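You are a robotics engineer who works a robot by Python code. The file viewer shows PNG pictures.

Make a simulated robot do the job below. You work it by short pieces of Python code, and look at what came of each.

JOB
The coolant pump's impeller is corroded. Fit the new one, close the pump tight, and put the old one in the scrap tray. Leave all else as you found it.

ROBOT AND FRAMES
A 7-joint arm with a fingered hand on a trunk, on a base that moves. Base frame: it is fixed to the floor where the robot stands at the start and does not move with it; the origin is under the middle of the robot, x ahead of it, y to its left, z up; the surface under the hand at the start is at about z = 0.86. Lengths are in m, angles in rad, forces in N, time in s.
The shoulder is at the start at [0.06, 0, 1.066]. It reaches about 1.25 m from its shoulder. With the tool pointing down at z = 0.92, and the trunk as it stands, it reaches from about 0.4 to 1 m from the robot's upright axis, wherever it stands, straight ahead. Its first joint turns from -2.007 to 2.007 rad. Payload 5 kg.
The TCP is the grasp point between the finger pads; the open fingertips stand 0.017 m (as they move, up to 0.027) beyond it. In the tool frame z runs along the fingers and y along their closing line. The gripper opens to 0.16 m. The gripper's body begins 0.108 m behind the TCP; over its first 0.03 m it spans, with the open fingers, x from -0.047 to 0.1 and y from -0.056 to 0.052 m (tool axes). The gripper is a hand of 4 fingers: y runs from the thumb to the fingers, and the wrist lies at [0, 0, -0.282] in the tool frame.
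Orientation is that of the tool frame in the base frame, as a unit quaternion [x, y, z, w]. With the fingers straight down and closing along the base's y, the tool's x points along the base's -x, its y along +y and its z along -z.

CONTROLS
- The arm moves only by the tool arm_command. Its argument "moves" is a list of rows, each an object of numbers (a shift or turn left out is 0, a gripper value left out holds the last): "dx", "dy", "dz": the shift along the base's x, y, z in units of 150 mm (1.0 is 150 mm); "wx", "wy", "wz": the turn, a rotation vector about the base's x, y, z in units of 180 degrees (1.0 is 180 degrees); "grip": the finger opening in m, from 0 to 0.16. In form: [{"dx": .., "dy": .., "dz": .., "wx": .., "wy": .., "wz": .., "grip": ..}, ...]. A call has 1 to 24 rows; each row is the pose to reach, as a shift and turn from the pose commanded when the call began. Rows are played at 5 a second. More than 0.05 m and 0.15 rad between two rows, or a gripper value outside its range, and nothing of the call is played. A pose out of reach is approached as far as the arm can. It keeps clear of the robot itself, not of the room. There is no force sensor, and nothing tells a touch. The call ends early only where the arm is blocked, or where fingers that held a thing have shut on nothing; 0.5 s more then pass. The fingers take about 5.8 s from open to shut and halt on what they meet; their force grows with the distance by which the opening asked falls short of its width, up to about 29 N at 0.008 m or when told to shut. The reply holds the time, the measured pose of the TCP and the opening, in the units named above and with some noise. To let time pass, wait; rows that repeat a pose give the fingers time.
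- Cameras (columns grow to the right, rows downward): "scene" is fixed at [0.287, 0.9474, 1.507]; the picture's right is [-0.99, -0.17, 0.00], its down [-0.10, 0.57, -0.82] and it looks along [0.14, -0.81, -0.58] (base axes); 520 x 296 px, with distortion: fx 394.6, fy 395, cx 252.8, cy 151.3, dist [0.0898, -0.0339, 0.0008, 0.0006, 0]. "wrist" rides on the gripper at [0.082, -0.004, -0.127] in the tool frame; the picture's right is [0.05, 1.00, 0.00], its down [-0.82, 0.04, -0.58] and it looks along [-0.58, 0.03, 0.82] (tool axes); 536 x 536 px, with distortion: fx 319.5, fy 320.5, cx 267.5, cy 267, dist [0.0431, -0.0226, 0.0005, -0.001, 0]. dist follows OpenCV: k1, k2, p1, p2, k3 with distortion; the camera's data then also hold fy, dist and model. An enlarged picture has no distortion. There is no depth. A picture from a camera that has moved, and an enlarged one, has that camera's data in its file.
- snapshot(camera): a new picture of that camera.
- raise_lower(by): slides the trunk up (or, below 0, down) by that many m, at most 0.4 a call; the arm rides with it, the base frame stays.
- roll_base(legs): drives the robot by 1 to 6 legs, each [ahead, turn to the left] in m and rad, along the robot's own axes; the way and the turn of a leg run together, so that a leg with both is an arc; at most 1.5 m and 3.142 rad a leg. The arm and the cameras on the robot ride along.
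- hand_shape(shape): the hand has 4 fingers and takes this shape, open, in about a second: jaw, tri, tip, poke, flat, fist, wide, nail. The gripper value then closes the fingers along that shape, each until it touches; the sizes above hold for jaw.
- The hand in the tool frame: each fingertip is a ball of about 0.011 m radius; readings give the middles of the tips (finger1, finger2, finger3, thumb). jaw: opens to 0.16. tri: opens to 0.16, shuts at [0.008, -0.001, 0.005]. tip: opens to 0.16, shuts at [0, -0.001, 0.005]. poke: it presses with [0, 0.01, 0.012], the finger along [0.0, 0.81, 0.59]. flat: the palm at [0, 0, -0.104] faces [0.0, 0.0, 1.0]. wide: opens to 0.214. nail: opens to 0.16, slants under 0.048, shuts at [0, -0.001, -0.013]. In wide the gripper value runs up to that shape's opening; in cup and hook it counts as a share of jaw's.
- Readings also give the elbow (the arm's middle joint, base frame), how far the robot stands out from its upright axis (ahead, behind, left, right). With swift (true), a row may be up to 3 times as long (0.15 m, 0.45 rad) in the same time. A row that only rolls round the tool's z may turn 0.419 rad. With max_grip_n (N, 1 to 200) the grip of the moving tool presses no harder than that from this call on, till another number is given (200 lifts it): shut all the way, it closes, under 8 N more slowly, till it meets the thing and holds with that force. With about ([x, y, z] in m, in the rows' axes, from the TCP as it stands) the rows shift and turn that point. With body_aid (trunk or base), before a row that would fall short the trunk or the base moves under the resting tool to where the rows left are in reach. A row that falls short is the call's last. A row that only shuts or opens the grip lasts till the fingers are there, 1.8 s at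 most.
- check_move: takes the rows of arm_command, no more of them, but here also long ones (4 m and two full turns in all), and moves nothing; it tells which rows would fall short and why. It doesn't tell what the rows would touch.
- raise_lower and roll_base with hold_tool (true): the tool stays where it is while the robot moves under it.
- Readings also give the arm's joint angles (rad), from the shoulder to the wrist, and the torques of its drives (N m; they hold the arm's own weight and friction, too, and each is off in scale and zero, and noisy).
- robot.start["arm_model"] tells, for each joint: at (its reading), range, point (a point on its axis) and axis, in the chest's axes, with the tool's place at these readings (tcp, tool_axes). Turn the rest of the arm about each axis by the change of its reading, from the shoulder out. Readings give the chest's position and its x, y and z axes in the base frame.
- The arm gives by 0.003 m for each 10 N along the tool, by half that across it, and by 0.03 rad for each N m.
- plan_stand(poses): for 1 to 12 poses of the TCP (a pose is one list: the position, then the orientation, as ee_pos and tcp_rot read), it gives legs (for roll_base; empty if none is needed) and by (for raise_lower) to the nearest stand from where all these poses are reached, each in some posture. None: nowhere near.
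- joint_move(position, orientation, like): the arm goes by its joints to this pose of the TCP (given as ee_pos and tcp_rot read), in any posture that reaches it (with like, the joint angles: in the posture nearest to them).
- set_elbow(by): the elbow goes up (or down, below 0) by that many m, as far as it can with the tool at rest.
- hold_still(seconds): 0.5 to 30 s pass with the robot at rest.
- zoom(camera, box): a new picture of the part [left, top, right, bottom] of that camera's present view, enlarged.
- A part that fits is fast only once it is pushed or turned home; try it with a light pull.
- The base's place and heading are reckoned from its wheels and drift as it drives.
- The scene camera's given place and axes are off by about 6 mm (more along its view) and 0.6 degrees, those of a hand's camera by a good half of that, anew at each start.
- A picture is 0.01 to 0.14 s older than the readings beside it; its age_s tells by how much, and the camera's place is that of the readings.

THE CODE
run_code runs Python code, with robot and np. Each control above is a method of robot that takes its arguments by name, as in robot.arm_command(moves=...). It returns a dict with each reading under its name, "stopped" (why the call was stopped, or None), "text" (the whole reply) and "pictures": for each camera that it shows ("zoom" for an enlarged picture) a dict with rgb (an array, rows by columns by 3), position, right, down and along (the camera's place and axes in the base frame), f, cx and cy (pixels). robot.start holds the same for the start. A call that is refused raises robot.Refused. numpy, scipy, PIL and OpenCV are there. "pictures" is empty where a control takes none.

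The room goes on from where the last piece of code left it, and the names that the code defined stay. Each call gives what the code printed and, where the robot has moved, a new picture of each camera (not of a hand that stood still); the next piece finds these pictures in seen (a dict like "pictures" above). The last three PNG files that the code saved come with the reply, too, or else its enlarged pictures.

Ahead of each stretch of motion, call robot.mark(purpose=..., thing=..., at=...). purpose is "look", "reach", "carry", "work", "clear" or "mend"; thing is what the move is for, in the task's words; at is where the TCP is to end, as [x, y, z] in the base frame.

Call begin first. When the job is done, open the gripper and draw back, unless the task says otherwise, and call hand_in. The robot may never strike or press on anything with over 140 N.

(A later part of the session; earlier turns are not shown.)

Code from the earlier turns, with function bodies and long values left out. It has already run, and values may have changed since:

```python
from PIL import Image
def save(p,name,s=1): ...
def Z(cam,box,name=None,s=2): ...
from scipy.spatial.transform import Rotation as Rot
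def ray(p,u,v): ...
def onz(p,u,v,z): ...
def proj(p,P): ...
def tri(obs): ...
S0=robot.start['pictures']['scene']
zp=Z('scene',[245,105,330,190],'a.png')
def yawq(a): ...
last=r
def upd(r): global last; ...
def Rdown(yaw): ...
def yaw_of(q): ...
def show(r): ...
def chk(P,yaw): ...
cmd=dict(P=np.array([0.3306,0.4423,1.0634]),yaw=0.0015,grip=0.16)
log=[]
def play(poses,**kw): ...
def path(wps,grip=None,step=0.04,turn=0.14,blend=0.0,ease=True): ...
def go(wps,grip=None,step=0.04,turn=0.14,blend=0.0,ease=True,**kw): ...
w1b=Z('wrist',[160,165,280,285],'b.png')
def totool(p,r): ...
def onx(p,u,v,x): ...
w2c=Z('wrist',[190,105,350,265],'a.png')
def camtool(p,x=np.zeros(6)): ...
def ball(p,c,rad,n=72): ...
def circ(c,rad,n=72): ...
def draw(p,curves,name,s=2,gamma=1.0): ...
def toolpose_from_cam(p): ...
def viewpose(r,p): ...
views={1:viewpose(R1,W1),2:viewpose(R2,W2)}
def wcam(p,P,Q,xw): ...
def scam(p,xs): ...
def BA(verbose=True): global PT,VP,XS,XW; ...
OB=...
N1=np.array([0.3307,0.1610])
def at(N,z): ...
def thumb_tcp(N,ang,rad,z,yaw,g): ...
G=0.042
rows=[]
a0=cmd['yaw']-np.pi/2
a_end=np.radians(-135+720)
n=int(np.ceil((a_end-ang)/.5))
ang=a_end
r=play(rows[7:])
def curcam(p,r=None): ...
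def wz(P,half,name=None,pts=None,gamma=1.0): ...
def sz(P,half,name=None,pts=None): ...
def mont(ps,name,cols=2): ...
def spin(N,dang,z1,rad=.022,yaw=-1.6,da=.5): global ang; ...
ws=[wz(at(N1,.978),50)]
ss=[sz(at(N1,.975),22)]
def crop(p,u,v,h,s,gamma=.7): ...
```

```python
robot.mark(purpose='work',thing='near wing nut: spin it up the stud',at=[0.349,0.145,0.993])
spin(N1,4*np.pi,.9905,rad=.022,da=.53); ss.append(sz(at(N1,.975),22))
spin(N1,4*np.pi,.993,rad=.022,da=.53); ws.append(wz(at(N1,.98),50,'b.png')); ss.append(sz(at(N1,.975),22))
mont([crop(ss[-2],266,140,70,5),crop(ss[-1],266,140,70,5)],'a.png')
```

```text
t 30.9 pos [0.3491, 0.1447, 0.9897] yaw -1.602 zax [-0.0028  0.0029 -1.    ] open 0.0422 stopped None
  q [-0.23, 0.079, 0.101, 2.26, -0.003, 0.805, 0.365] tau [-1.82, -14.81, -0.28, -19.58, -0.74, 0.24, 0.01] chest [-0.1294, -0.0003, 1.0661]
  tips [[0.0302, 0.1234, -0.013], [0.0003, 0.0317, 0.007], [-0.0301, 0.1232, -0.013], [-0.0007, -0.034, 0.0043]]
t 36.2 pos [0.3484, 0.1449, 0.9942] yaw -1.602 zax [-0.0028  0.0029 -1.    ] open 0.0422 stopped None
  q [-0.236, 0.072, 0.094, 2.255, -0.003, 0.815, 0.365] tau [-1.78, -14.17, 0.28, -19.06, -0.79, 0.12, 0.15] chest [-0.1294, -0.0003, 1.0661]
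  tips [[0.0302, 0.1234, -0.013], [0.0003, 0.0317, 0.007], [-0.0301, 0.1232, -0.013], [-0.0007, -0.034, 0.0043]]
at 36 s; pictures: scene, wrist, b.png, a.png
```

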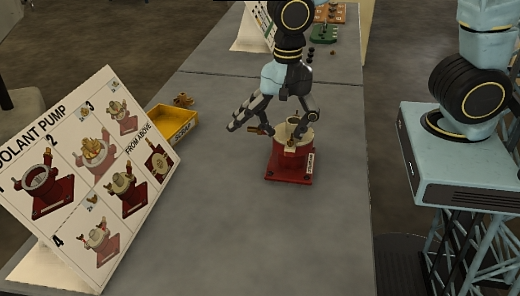

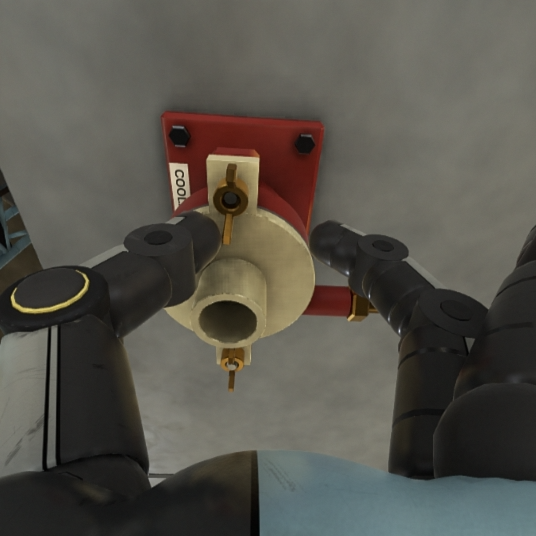

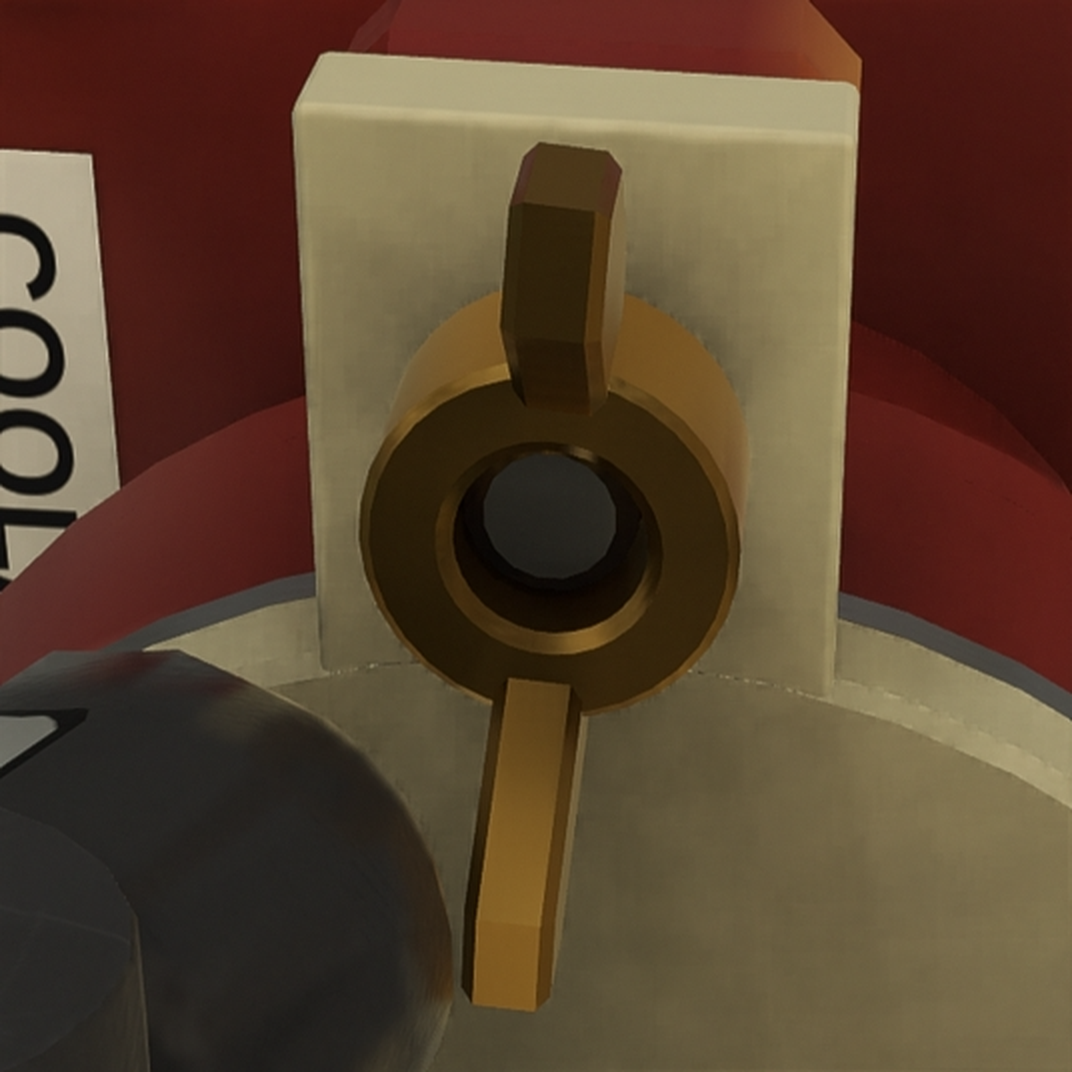

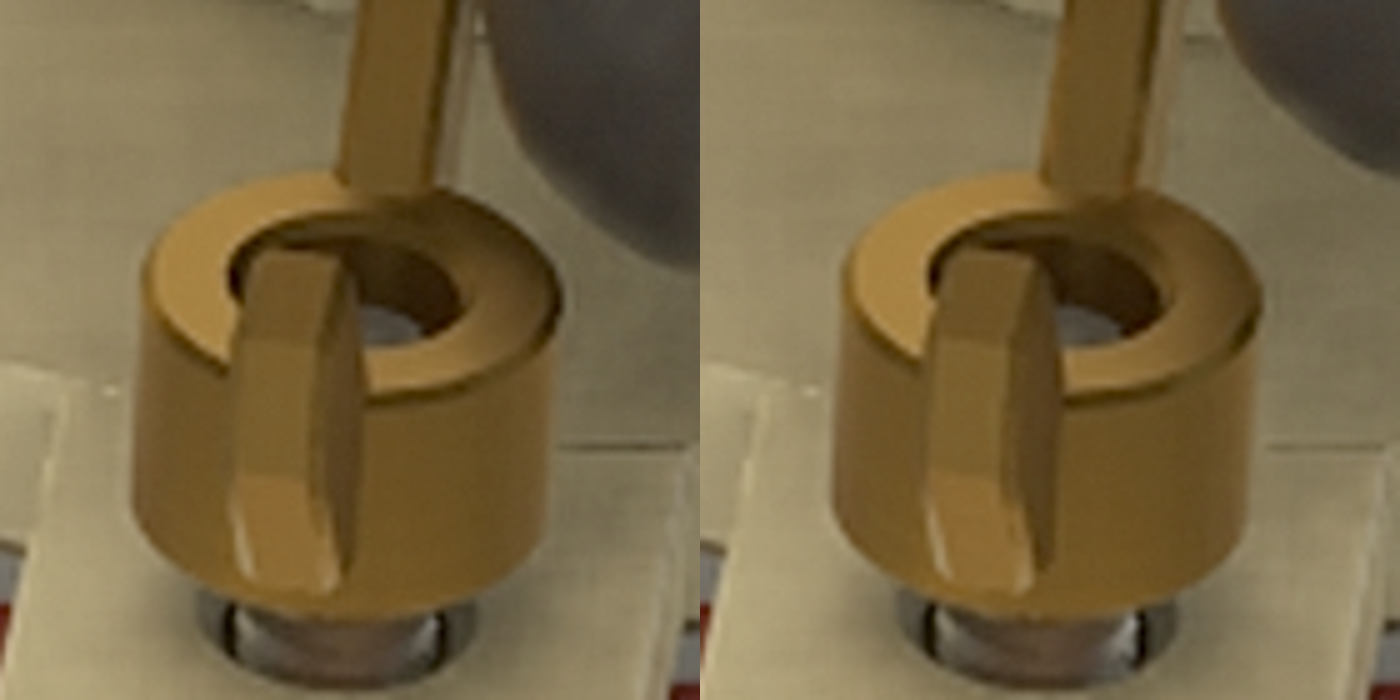

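```python
q=ws[-1]; a=onz(q,563/2,207/2,.989); b=onz(q,505/2,1008/2,.989); print(a,b,(a+b)/2,np.degrees(np.arctan2(*(b-a)[1::-1])))
wa1=np.arctan2(*(b-a)[1::-1])
cmd['tilt']=np.zeros(2)
def Rt_(yaw,tilt): return Rdown(yaw)*Rot.from_rotvec([tilt[0],tilt[1],0])
def play(poses,tilt=None,**kw):
    r=None; t0=np.array(cmd['tilt']); t1=t0 if tilt is None else np.array(tilt,float); n=len(poses)
    full=[(P,y,g,t0+(t1-t0)*(i+1)/n) for i,(P,y,g) in enumerate(poses)]
    while full:
        k=0
        while k<min(24,len(full)) and abs(full[k][1]-cmd['yaw'])<3.05: k+=1
        ch,full=full[:k],full[k:]; rows=[]; Ri=Rt_(cmd['yaw'],cmd['tilt']).inv()
        for P,y,g,t in ch:
            d=(np.array(P)-cmd['P'])/.15; w=(Rt_(y,t)*Ri).as_rotvec()/np.pi
            row=dict(zip(('dx','dy','dz','wx','wy','wz'),map(float,np.r_[d,w])))
            if g is not None: row['grip']=float(g)
            rows.append(row)
        r=upd(robot.arm_command(moves=rows,**kw))
        cmd['P']=np.array(ch[-1][0],float); cmd['yaw']=ch[-1][1]; cmd['tilt']=ch[-1][3]
        gs=[c[2] for c in ch if c[2] is not None]
        if gs: cmd['grip']=gs[-1]
        log.append((cmd['P'].copy(),cmd['yaw'],cmd['grip'],{k:v for k,v in r.items() if k!='pictures'}))
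        if r['stopped']:
            print('STOPPED',r['text']); raise RuntimeError('stopped')
    return r
TILT=np.array([-0.075,0]); RW=.0152
def u2(a): return np.array([np.cos(a),np.sin(a)])
Pg=at(PT['stud1'][:2]+RW*u2(wa1),.990); print(Pg)
robot.mark(purpose='reach',thing='near wing nut',at=list(Pg))
r=go([(Pg,wa1)],grip=0.02,step=.006,tilt=TILT)
q=wz(Pg,70,'a.png'); sz(Pg,30,'b.png');
```

```text
[0.3331 0.1792 0.989 ] [0.3291 0.1424 0.989 ] [0.3311 0.1608 0.989 ] -96.1906180228856
[0.3291 0.1456 0.99  ]
t 37.7 pos [0.3298, 0.1442, 0.9902] yaw -1.673 zax [ 0.0731 -0.0094 -0.9973] open 0.0202 stopped None
  q [-0.262, 0.012, 0.108, 2.34, -0.056, 0.726, 0.515] tau [-1.28, -12.76, 0.67, -19.6, -0.8, 0.21, -0.05] chest [-0.1292, -0.0003, 1.0661]
  tips [[0.0298, 0.1249, -0.0144], [0.0006, 0.0194, 0.0058], [-0.0298, 0.1181, -0.0084], [-0.0003, -0.0229, 0.0037]]
at 38 s; pictures: scene, wrist, a.png, b.png
```

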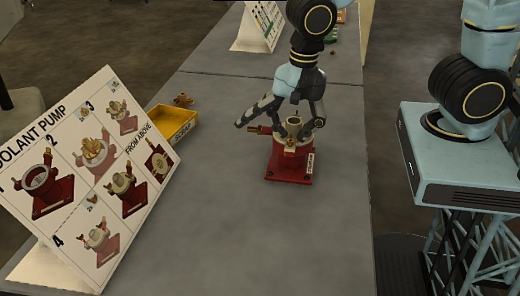

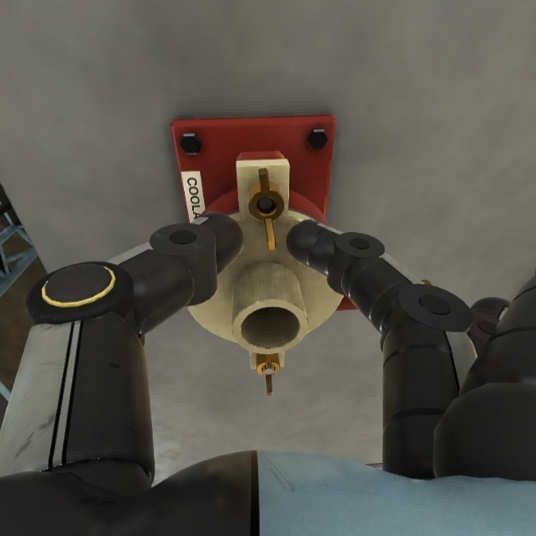

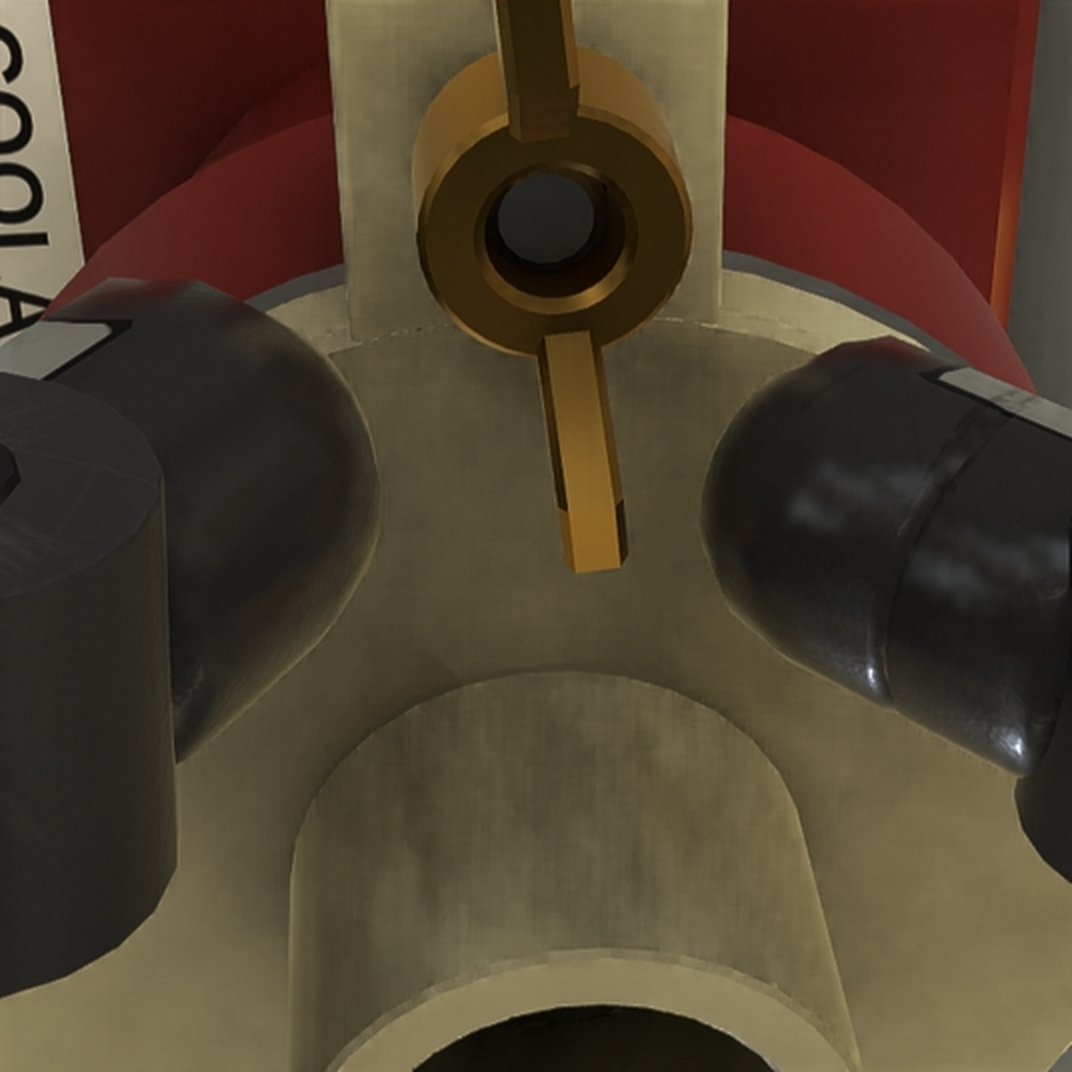

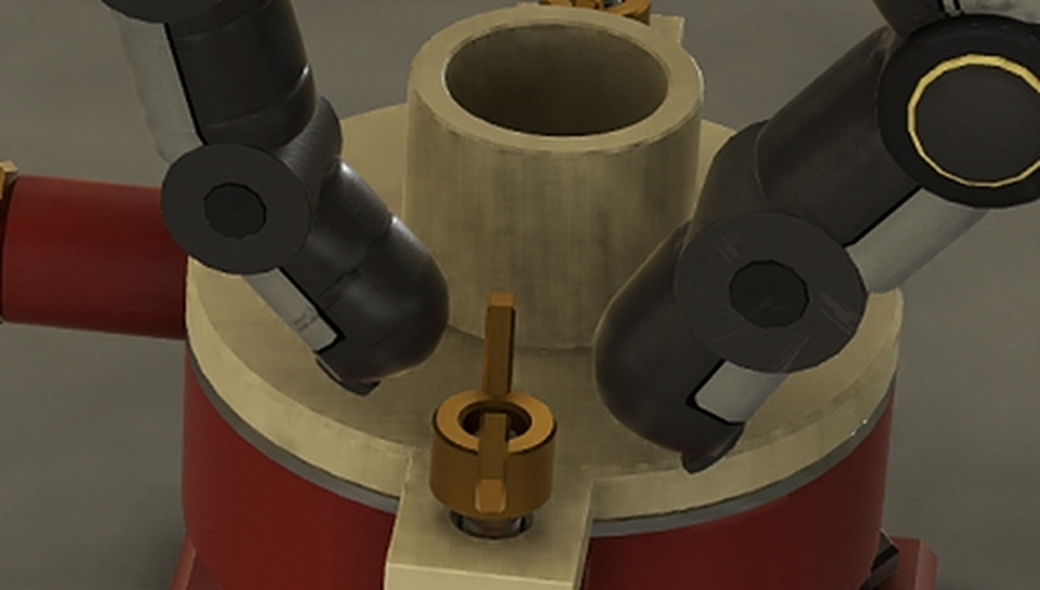

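```python
def onplane(p,u,v,P0,n):
    o,d=ray(p,u,v); return o+d*((P0-o)@n)/(d@n)
S1c=PT['stud1'][:2]; ZC=.9645
a=onz(ws[0],374,118,ZC+.002+.0198); b=onz(ws[0],180,478,ZC+.002+.0198); w=np.arctan2(*(a-b)[1::-1]); print(np.degrees(w))
e=np.r_[u2(w),0]; n=np.r_[u2(w+np.pi/2),0]
c=onplane(ss[0],196+353/5,90+242/5,at(S1c,.977),np.array([0,1,0.])); print(c)
for (u,v),off in [((205,205),.002),((290,335),.002),((275,510),.002),((228,518),.002),((150,380),.002),((150,295),.002),((172,178),0),((105,255),0),((95,385),0)]:
    X=onplane(ss[0],196+u/5,90+v/5,c+n*off,n)-c; print(round(X@e*1000,1),round(X[2]*1000+10.5,1))
a=onz(q,555/2,235/2,ZC+.0153); b=onz(q,597/2,570/2,ZC+.0048+.0198); print(a,b,np.degrees(np.arctan2(*(b-a)[1::-1])),np.linalg.norm((a-b)[:2]), 'stud',onz(q,546/2,217/2,.9771))
print(viewpose(last,robot.snapshot(camera='wrist')['pictures']['wrist'])[0])
print(np.array([np.array(l[3]['ee_pos'])-l[0] for l in log])*1000)
```

```text
62.38469061288609
[0.3309 0.1607 0.9776]
14.9 20.9
7.8 11.0
8.1 2.8
11.7 4.3
18.3 14.4
18.6 18.7
14.2 21.0
18.9 19.9
19.1 13.9
[0.3316 0.1608 0.9798] [0.3326 0.1423 0.9891] -86.71029643498856 0.018563666507174906 stud [0.3312 0.1608 0.9771]
[0.3298 0.1448 0.9899]
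[[ 1.8    -1.8    -1.    ]
 [-0.1    -2.      0.1   ]
 [ 0.2    -1.1    -0.3   ]
 [ 2.     -0.2     4.    ]
 [ 2.      0.      4.2   ]
 [ 1.5     0.8     3.9   ]
 [ 2.3    -1.1    -0.5   ]
 [ 0.5325 -1.484  -0.7   ]
 [-0.4149 -0.3367 -1.6   ]
 [ 1.5581 -1.3636 -0.6   ]
 [ 0.3708 -0.8509 -1.2   ]
 [-0.0292  0.2491 -0.8   ]
 [-0.7292  0.4491  1.2   ]
 [ 0.7097 -1.3645  0.2   ]]
at 38 s; pictures: none, as the robot has not moved
```

```python
cmd['P']=cmd['P']+[.0005,-.0008,-.0004]
N1=np.array([.3309,.1607]); RW=.0148; ZW=.0153
def wing_tcp(N,zb,a,tilt=TILT):
    return at(N+RW*u2(a),zb+ZW)-Rt_(a,tilt).apply([0,0,.0051])
wa1=np.radians(-87.3)
Pg=wing_tcp(np.array([.3313,.1608]),ZC+.0048,wa1); print(Pg)
r=play([(Pg,wa1,0.014)]); 
r=play([(Pg,wa1,0.0)],max_grip_n=12); show(r)
q=wz(Pg+[0,.008,0],60,'a.png'); sz(Pg,30,'b.png');
```

```text
[0.3316 0.146  0.9897]
Traceback (most recent call last):
  File "code26", line 8, in <module>
    r=play([(Pg,wa1,0.014)]);
  File "code24", line 18, in play
    r=upd(robot.arm_command(moves=rows,**kw))
          ~~~~~~~~~~~~~~~~~^^^^^^^^^^^^^^^^^
Refused: row 1 steps farther than a row can; nothing moved
at 38 s; pictures: scene, wrist
```

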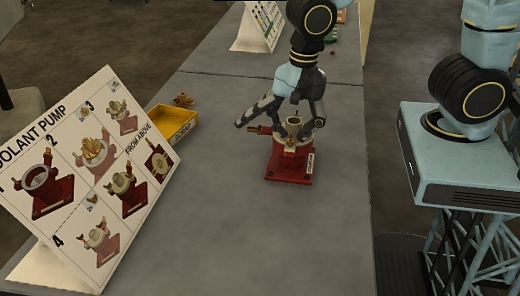

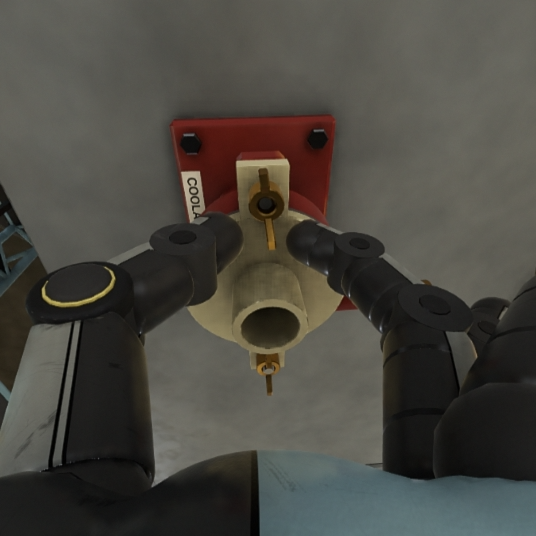

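```python
r=play(path([(Pg,wa1)],grip=0.016)+[(Pg,wa1,0.0)],max_grip_n=12); show(r)
q=wz(Pg+[0,.008,0],60,'a.png'); sz(Pg,30,'b.png');
```

```text
t 40.0 pos [0.3323, 0.1468, 0.9895] yaw -1.521 zax [ 0.0735  0.0018 -0.9973] open 0.0011 stopped None
  q [-0.258, 0.016, 0.108, 2.337, -0.04, 0.721, 0.347] tau [-1.27, -13.26, 0.4, -19.64, -0.81, -0.09, 0.05] chest [-0.1293, -0.0003, 1.0661]
  tips [[0.0294, 0.1144, -0.0074], [0.0001, 0.0111, 0.0058], [-0.0293, 0.1125, -0.0043], [0.0004, -0.0119, 0.0036]]
at 40 s; pictures: scene, wrist, a.png, b.png
```

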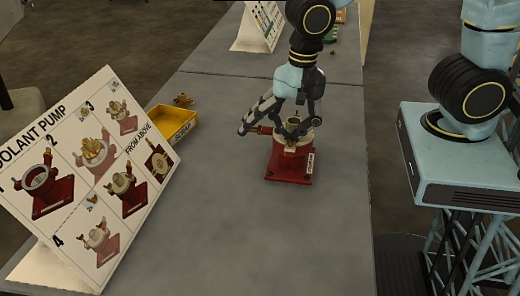

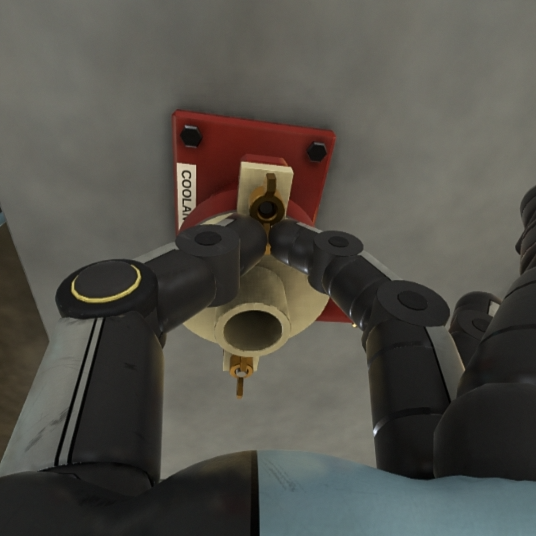

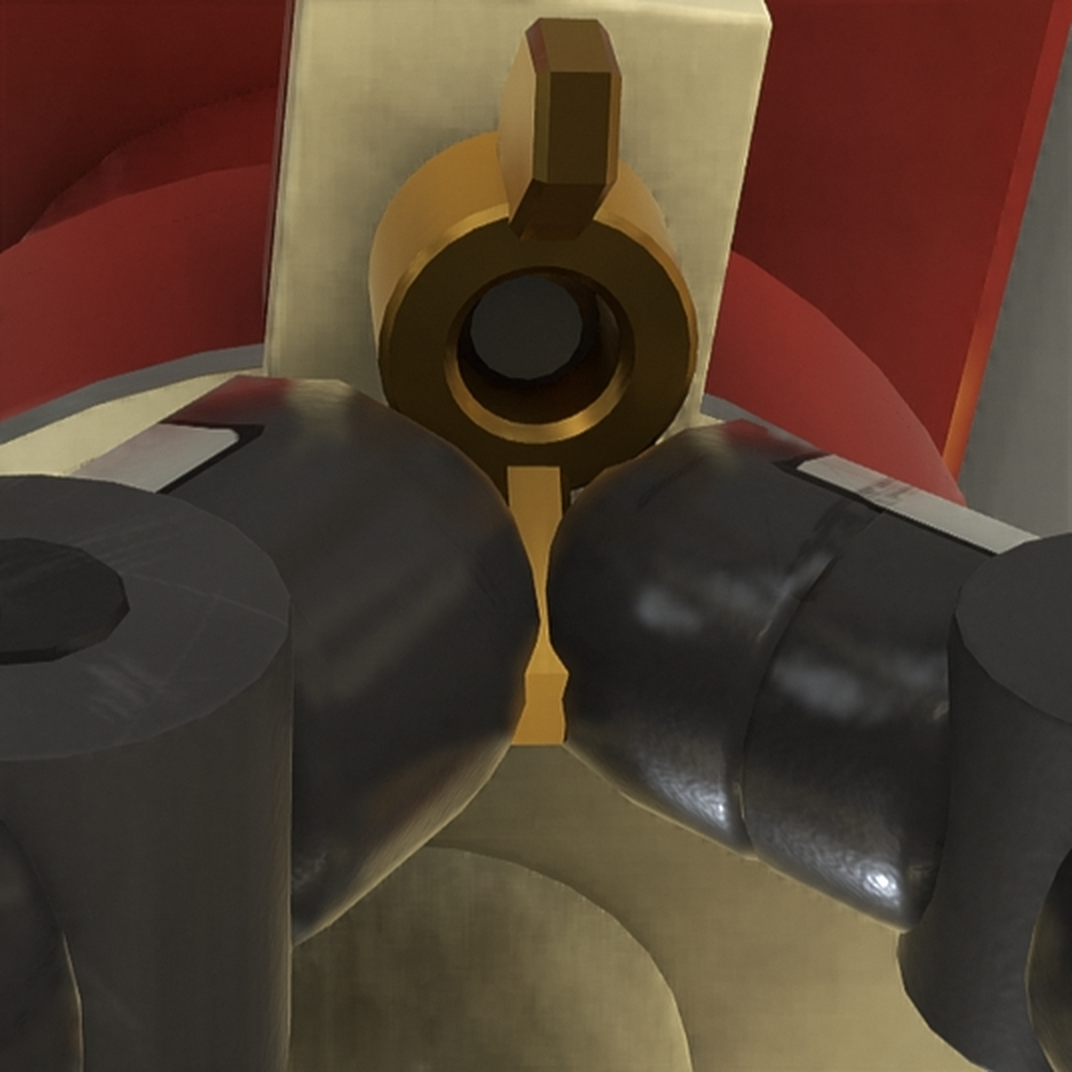

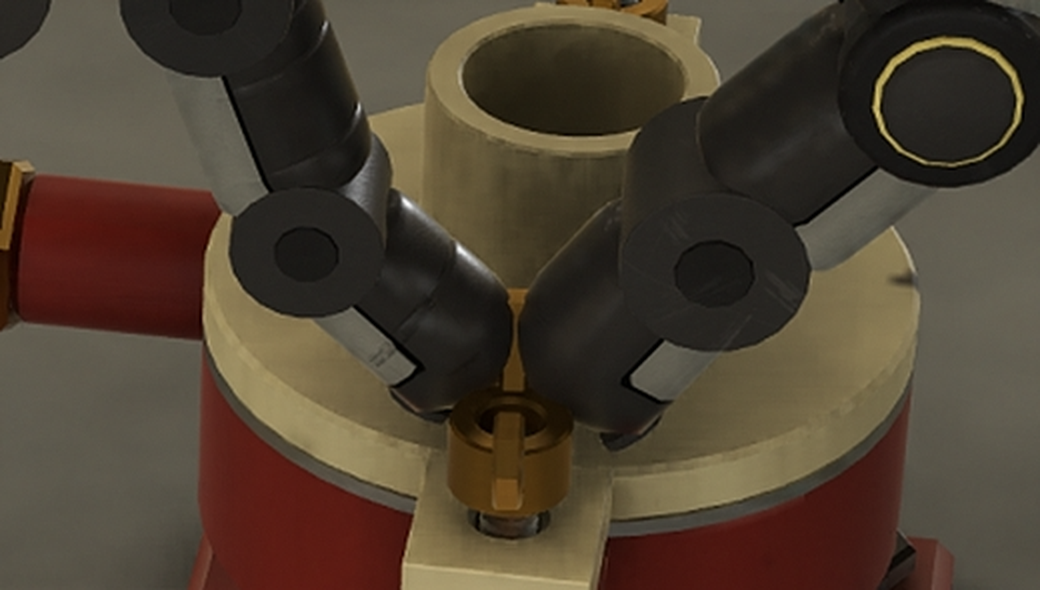

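```python
HB=[205,150,335,280]
ref_on=Z('wrist',HB); ref_on_pose=viewpose(last,ref_on); print(ref_on_pose[0])
robot.mark(purpose='carry',thing='near wing nut',at=[0.33,0.265,0.882])
r=go([(Pg+[0,0,.02],wa1)],step=.007)
ref_off=Z('wrist',HB)
mont([ref_on,ref_off],'a.png'); sz(Pg,30,'b.png');
```

```text
[0.3318 0.1463 0.9898]
t 41.1 pos [0.3318, 0.1463, 1.0103] yaw -1.521 zax [ 0.0748  0.0033 -0.9972] open 0.0006 stopped None
  q [-0.257, -0.016, 0.108, 2.316, -0.035, 0.771, 0.339] tau [-1.22, -11.92, -0.96, -20.27, -0.74, -0.01, 0.01] chest [-0.1294, -0.0003, 1.0661]
  tips [[0.0297, 0.0975, 0.0026], [0.0001, 0.0111, 0.0058], [-0.0294, 0.1106, -0.0023], [0.0004, -0.0119, 0.0036]]
at 41 s; pictures: scene, wrist, a.png, b.png
```

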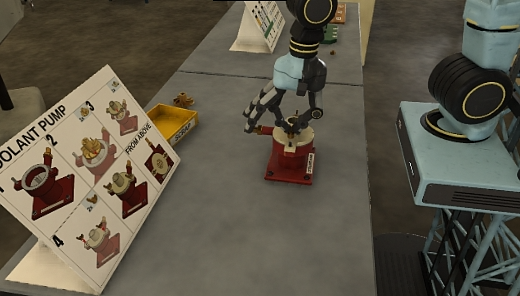

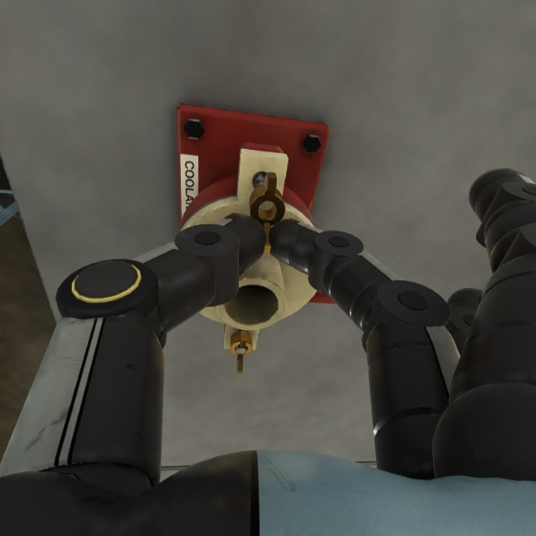

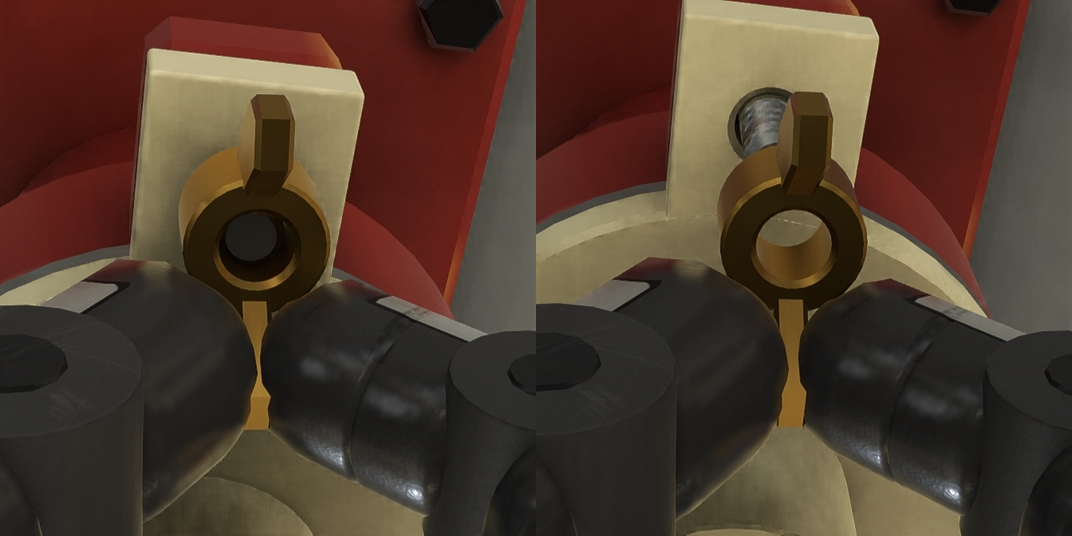

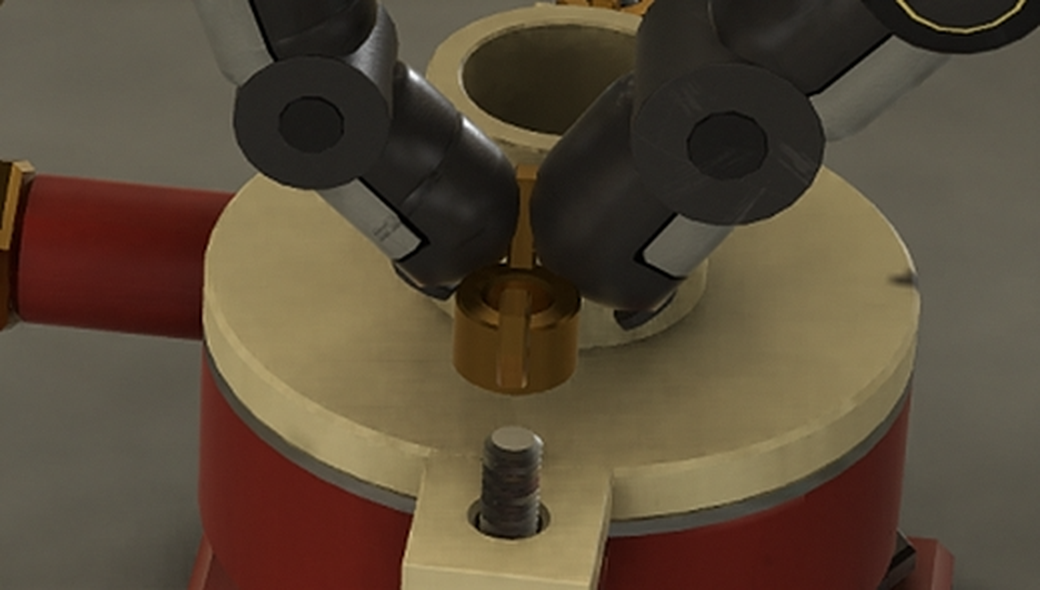

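```python
qs=scam(zp,XS); o,d1=ray(qs,367/2,520.5/2); _,d2=ray(qs,682/2,556.5/2); n=np.cross(d1,d2)
qw=wcam(w1b,*VP[1],XW)
print([onplane(qw,u/2,v/2,o,n) for u,v in((165,70),(975,562))])
ZT=.8615
T1=np.array([.331,.272]); Pp=wing_tcp(T1,ZT+.004,wa1)
r=go([(at(Pp[:2],1.01),None),(Pp+[0,0,.015],wa1)],step=.03,blend=.05)
r=go([(Pp,wa1)],step=.008)
pa=Z('wrist',HB); mont([ref_off,pa],'a.png'); sz(at(T1,ZT+.01),26,'b.png',pts=[circ(at(T1,ZT),.0085,24)]);
```

```text
[array([0.2748, 0.1792, 0.8657]), array([0.3876, 0.1749, 0.8638])]
t 43.2 pos [0.3326, 0.2566, 0.9007] yaw -1.521 zax [ 0.0735  0.0018 -0.9973] open 0.0006 stopped None
  q [-0.414, 0.257, 0.195, 2.293, -0.176, 0.543, 0.702] tau [-1.43, -18.28, 0.9, -15.98, -0.86, 0.01, 0.03] chest [-0.1294, -0.0003, 1.0661]
  tips [[0.0307, 0.095, 0.004], [0.0001, 0.0111, 0.0058], [-0.0304, 0.1062, -0.0001], [0.0002, -0.0114, 0.0038]]
t 44.3 pos [0.3313, 0.2567, 0.8842] yaw -1.521 zax [ 0.0735  0.0018 -0.9973] open 0.0013 stopped None
  q [-0.424, 0.283, 0.187, 2.306, -0.192, 0.504, 0.719] tau [-1.92, -18.04, 0.37, -14.95, -1.0, -0.01, 0.05] chest [-0.1294, -0.0002, 1.0661]
  tips [[0.0304, 0.0972, 0.0035], [0.0001, 0.0111, 0.0058], [-0.0296, 0.1024, 0.0006], [0.0005, -0.0119, 0.0037]]
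at 44 s; pictures: scene, wrist, a.png, b.png
```

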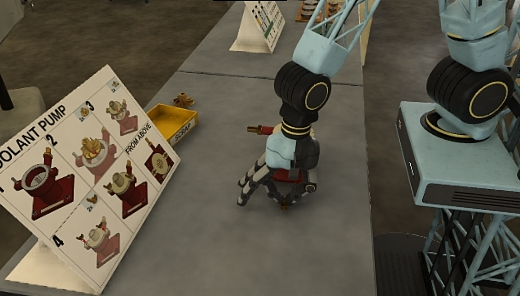

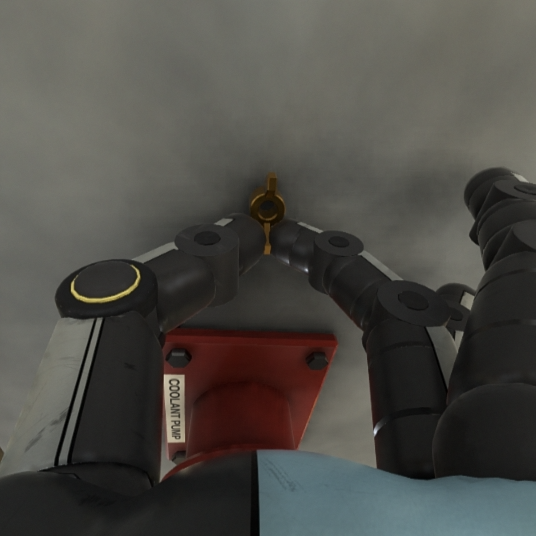

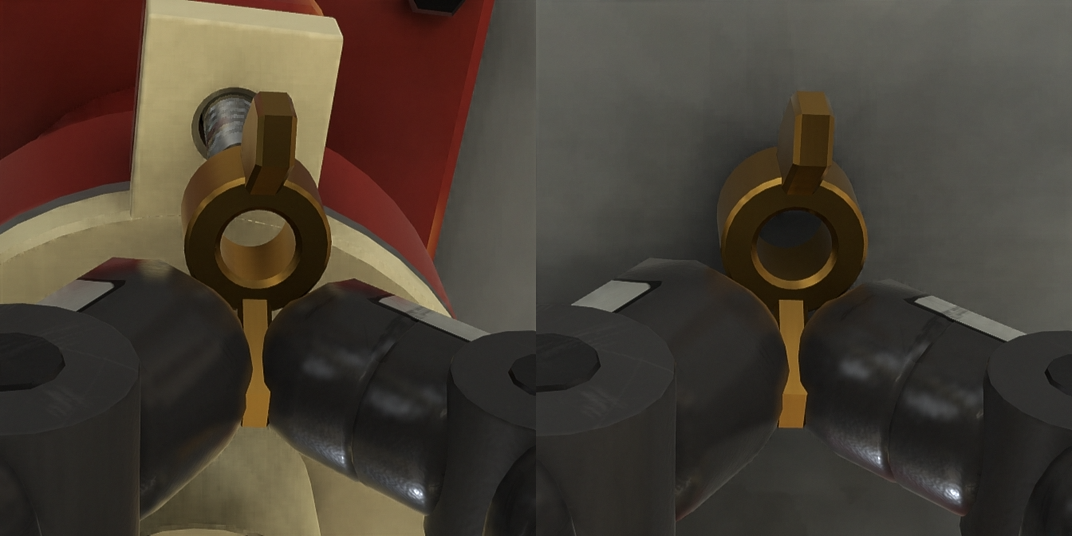

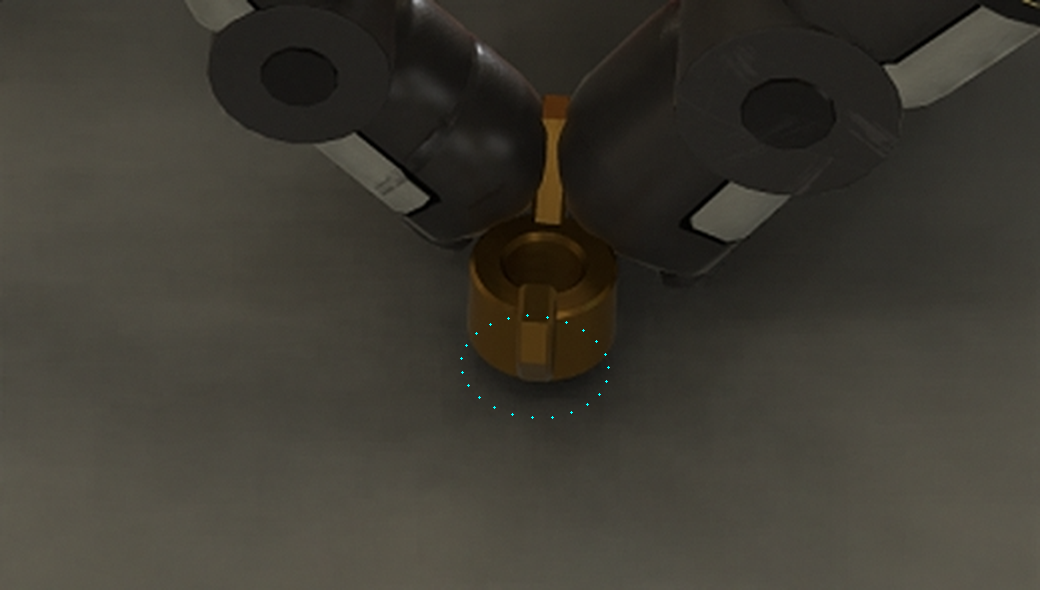

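```python
w6=Z('wrist',[150,290,350,490]); views[6]=viewpose(last,w6); draw(w6,[proj(curcam(w6),[PT['b1'],PT['b2']])],'a.png',gamma=.6)
w6r=Z('wrist',[285,315,355,385]); draw(w6r,[],'b.png',gamma=.6); draw(w1b,[],'c.png',gamma=.6)
print(views[6][0])
```

```text
[0.3306 0.257  0.8844]
at 44 s; pictures: a.png, b.png, c.png
```

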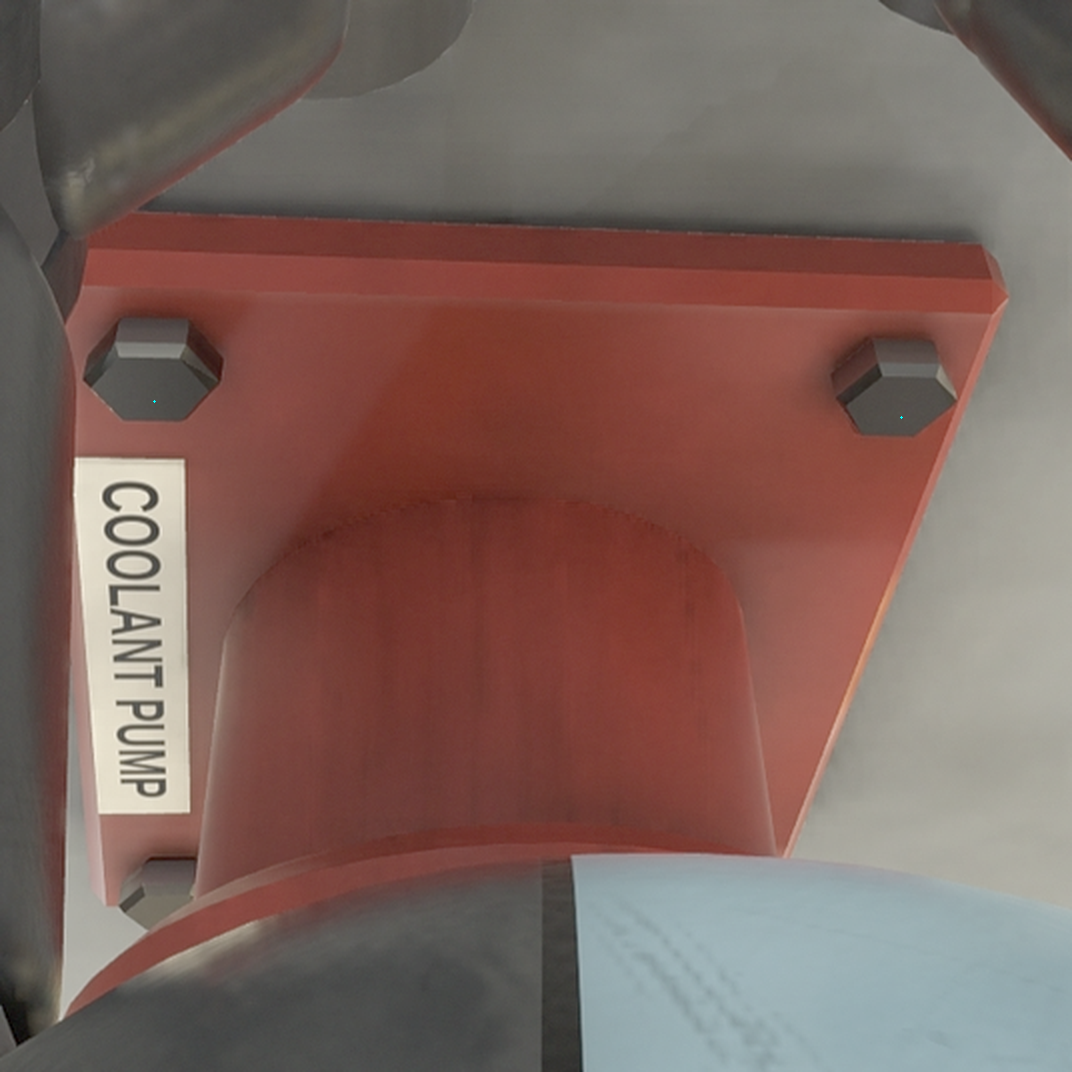

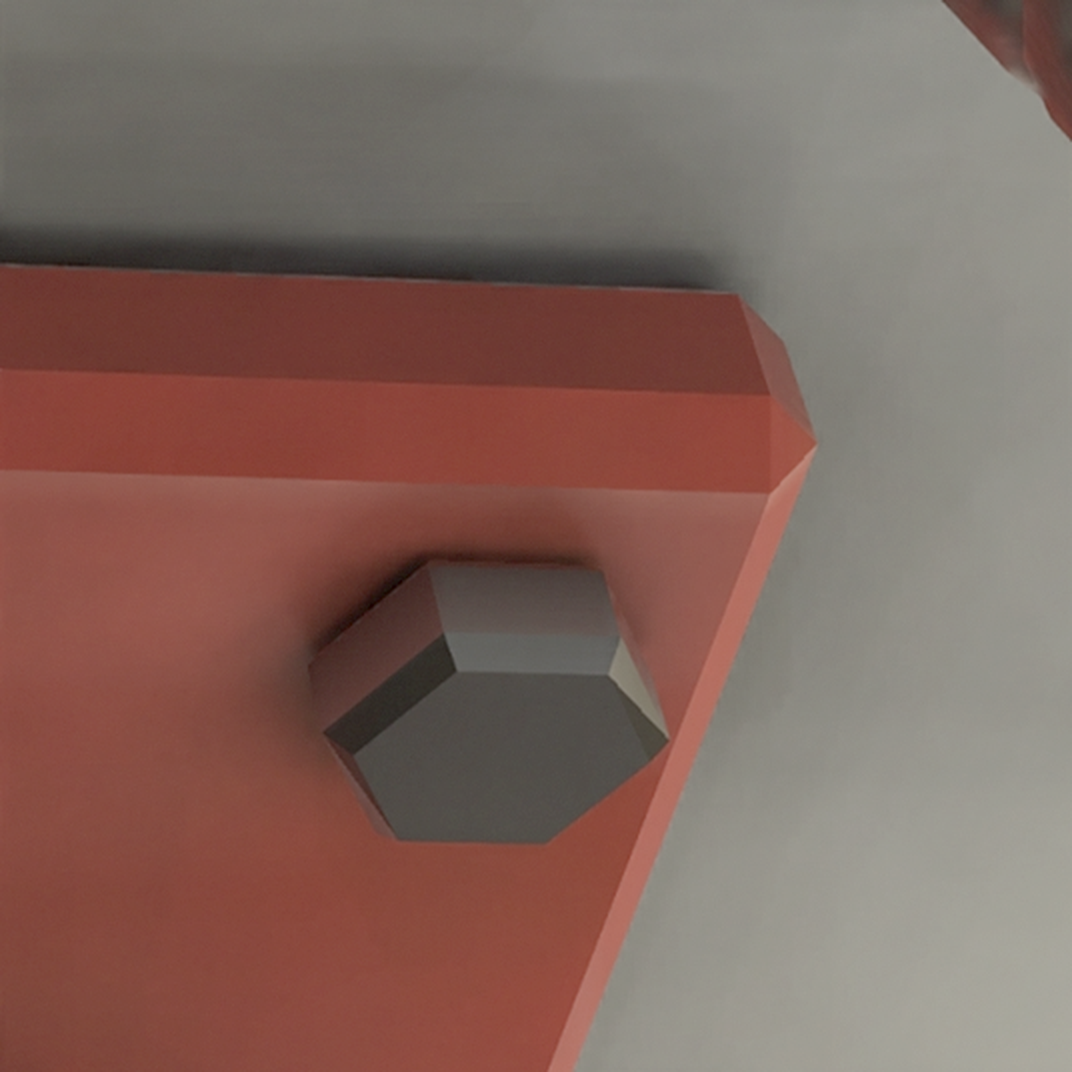

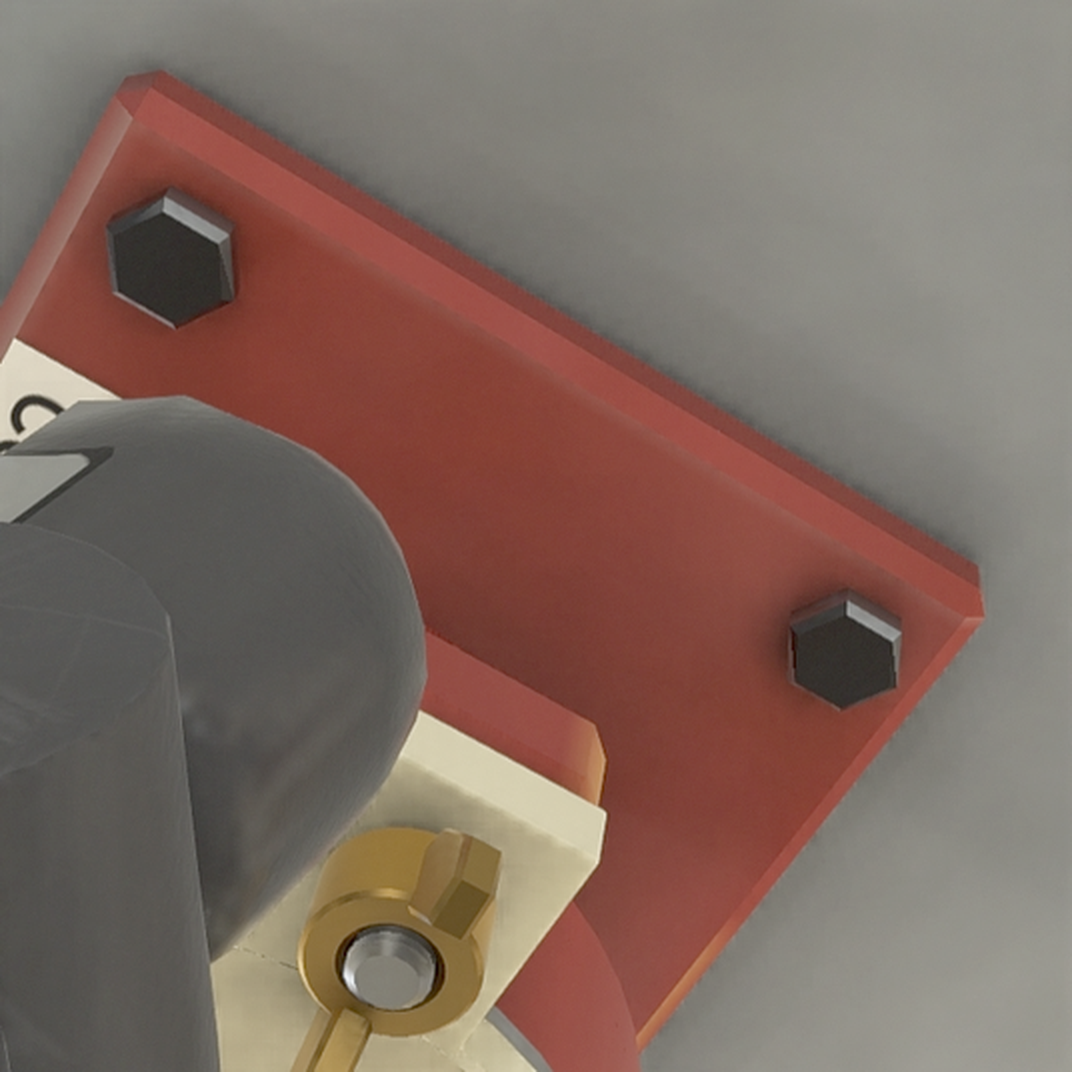

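```python
OB+=[('b1',6,w6,899,406),('b2',6,w6,152,390),('pb',6,w6,981,244),('pb',1,w1b,977,564),('pb',2,w2c,960,70)]
BA()
q=wcam(w6r,*VP[6],XW); n=np.array([.03,1,0])
print(onplane(q,738/2,294/2,PT['pb'],n),onplane(q,769/2,394/2,PT['pb'],n),[onplane(q,770/2,493/2,PT['pb']-[0,c,0],n) for c in(.0025,.003)])
```

```text
XW [-0.0027 -0.0007 -0.002  -0.0061 -0.0019 -0.0066] [0.0006 0.0006 0.0008 0.002  0.0022 0.0035]
XS [-0.0002 -0.0003 -0.0106 -0.0033 -0.0049 -0.0024]
cost 22.41935350520321 92
b1 [0.3768 0.1611 0.8781] [0.0005 0.0007 0.0009]
b2 [0.2849 0.1637 0.8781] [0.0004 0.0006 0.0009]
ear2 [0.3136 0.019  0.9641] [0.0007 0.0012 0.0008]
ear2b [0.3394 0.0181 0.9641] [0.0007 0.0012 0.0008]
earBR [0.344  0.1739 0.9553] [0.0004 0.0006 0.0008]
earTL [0.3185 0.1749 0.9642] [0.0004 0.0005 0.0007]
earTR [0.3441 0.1741 0.9642] [0.0004 0.0006 0.0007]
pb [0.3883 0.1745 0.8627] [0.0005 0.0008 0.001 ]
stud1 [0.3307 0.1606 0.9767] [0.0004 0.0006 0.0007]
stud2 [0.3269 0.0317 0.9768] [0.0007 0.0011 0.0007]
tube [0.3289 0.0962 0.9964] [0.0005 0.0009 0.0008]
wing1in [0.3301 0.1422 0.9842] [0.0004 0.0007 0.0008]
wing1out [0.3313 0.1791 0.984 ] [0.0004 0.0006 0.0008]
wing1outb [0.331  0.1743 0.9853] [0.0004 0.0006 0.0009]
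wing2out [0.3263 0.0143 0.9844] [0.0007 0.0016 0.001 ]
[('wing1outb', 1, array([-5.1,  1.3]))]
[0.3883 0.1745 0.8628] [0.3883 0.1745 0.8687] [array([0.388 , 0.172 , 0.8722]), array([0.3882, 0.1715, 0.8718])]
at 44 s; pictures: none, as the robot has not moved
```

```python
ZT=.8598; ZC=.9642
r=go([(cmd['P']-[0,0,.004],wa1)])
pb_=Z('wrist',HB)
r=play([(cmd['P'],wa1,0.022)],max_grip_n=200); show(r)
pc_=Z('wrist',HB); mont([pa,pb_,pc_],'a.png',3); sz(at(T1,ZT+.01),26,'b.png');
place1=dict(P=cmd['P'].copy(),yaw=wa1,meas=viewpose(last,pc_),pic=pc_); print(place1['P'],place1['meas'][0])
```

```text
t 44.9 pos [0.331, 0.2558, 0.8808] yaw -1.521 zax [ 0.0735  0.0018 -0.9973] open 0.0013 stopped None
  q [-0.426, 0.29, 0.183, 2.307, -0.197, 0.496, 0.724] tau [-2.08, -19.06, 0.7, -15.28, -0.99, 0.07, 0.01] chest [-0.1292, -0.0002, 1.0661]
  tips [[0.0304, 0.0972, 0.0035], [0.0001, 0.0111, 0.0058], [-0.0296, 0.1024, 0.0006], [0.0005, -0.0119, 0.0037]]
t 46.6 pos [0.3308, 0.2557, 0.881] yaw -1.521 zax [ 0.0735  0.0018 -0.9973] open 0.0215 stopped None
  q [-0.426, 0.29, 0.183, 2.307, -0.197, 0.496, 0.724] tau [-1.71, -18.68, 0.32, -14.76, -0.91, 0.12, 0.0] chest [-0.1293, -0.0002, 1.0661]
  tips [[0.0299, 0.1245, -0.0135], [0.0005, 0.0203, 0.0057], [-0.0299, 0.121, -0.0129], [-0.0001, -0.0241, 0.0043]]
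[0.3313 0.2572 0.8819] [0.3311 0.2561 0.8814]
at 47 s; pictures: scene, wrist, a.png, b.png
```

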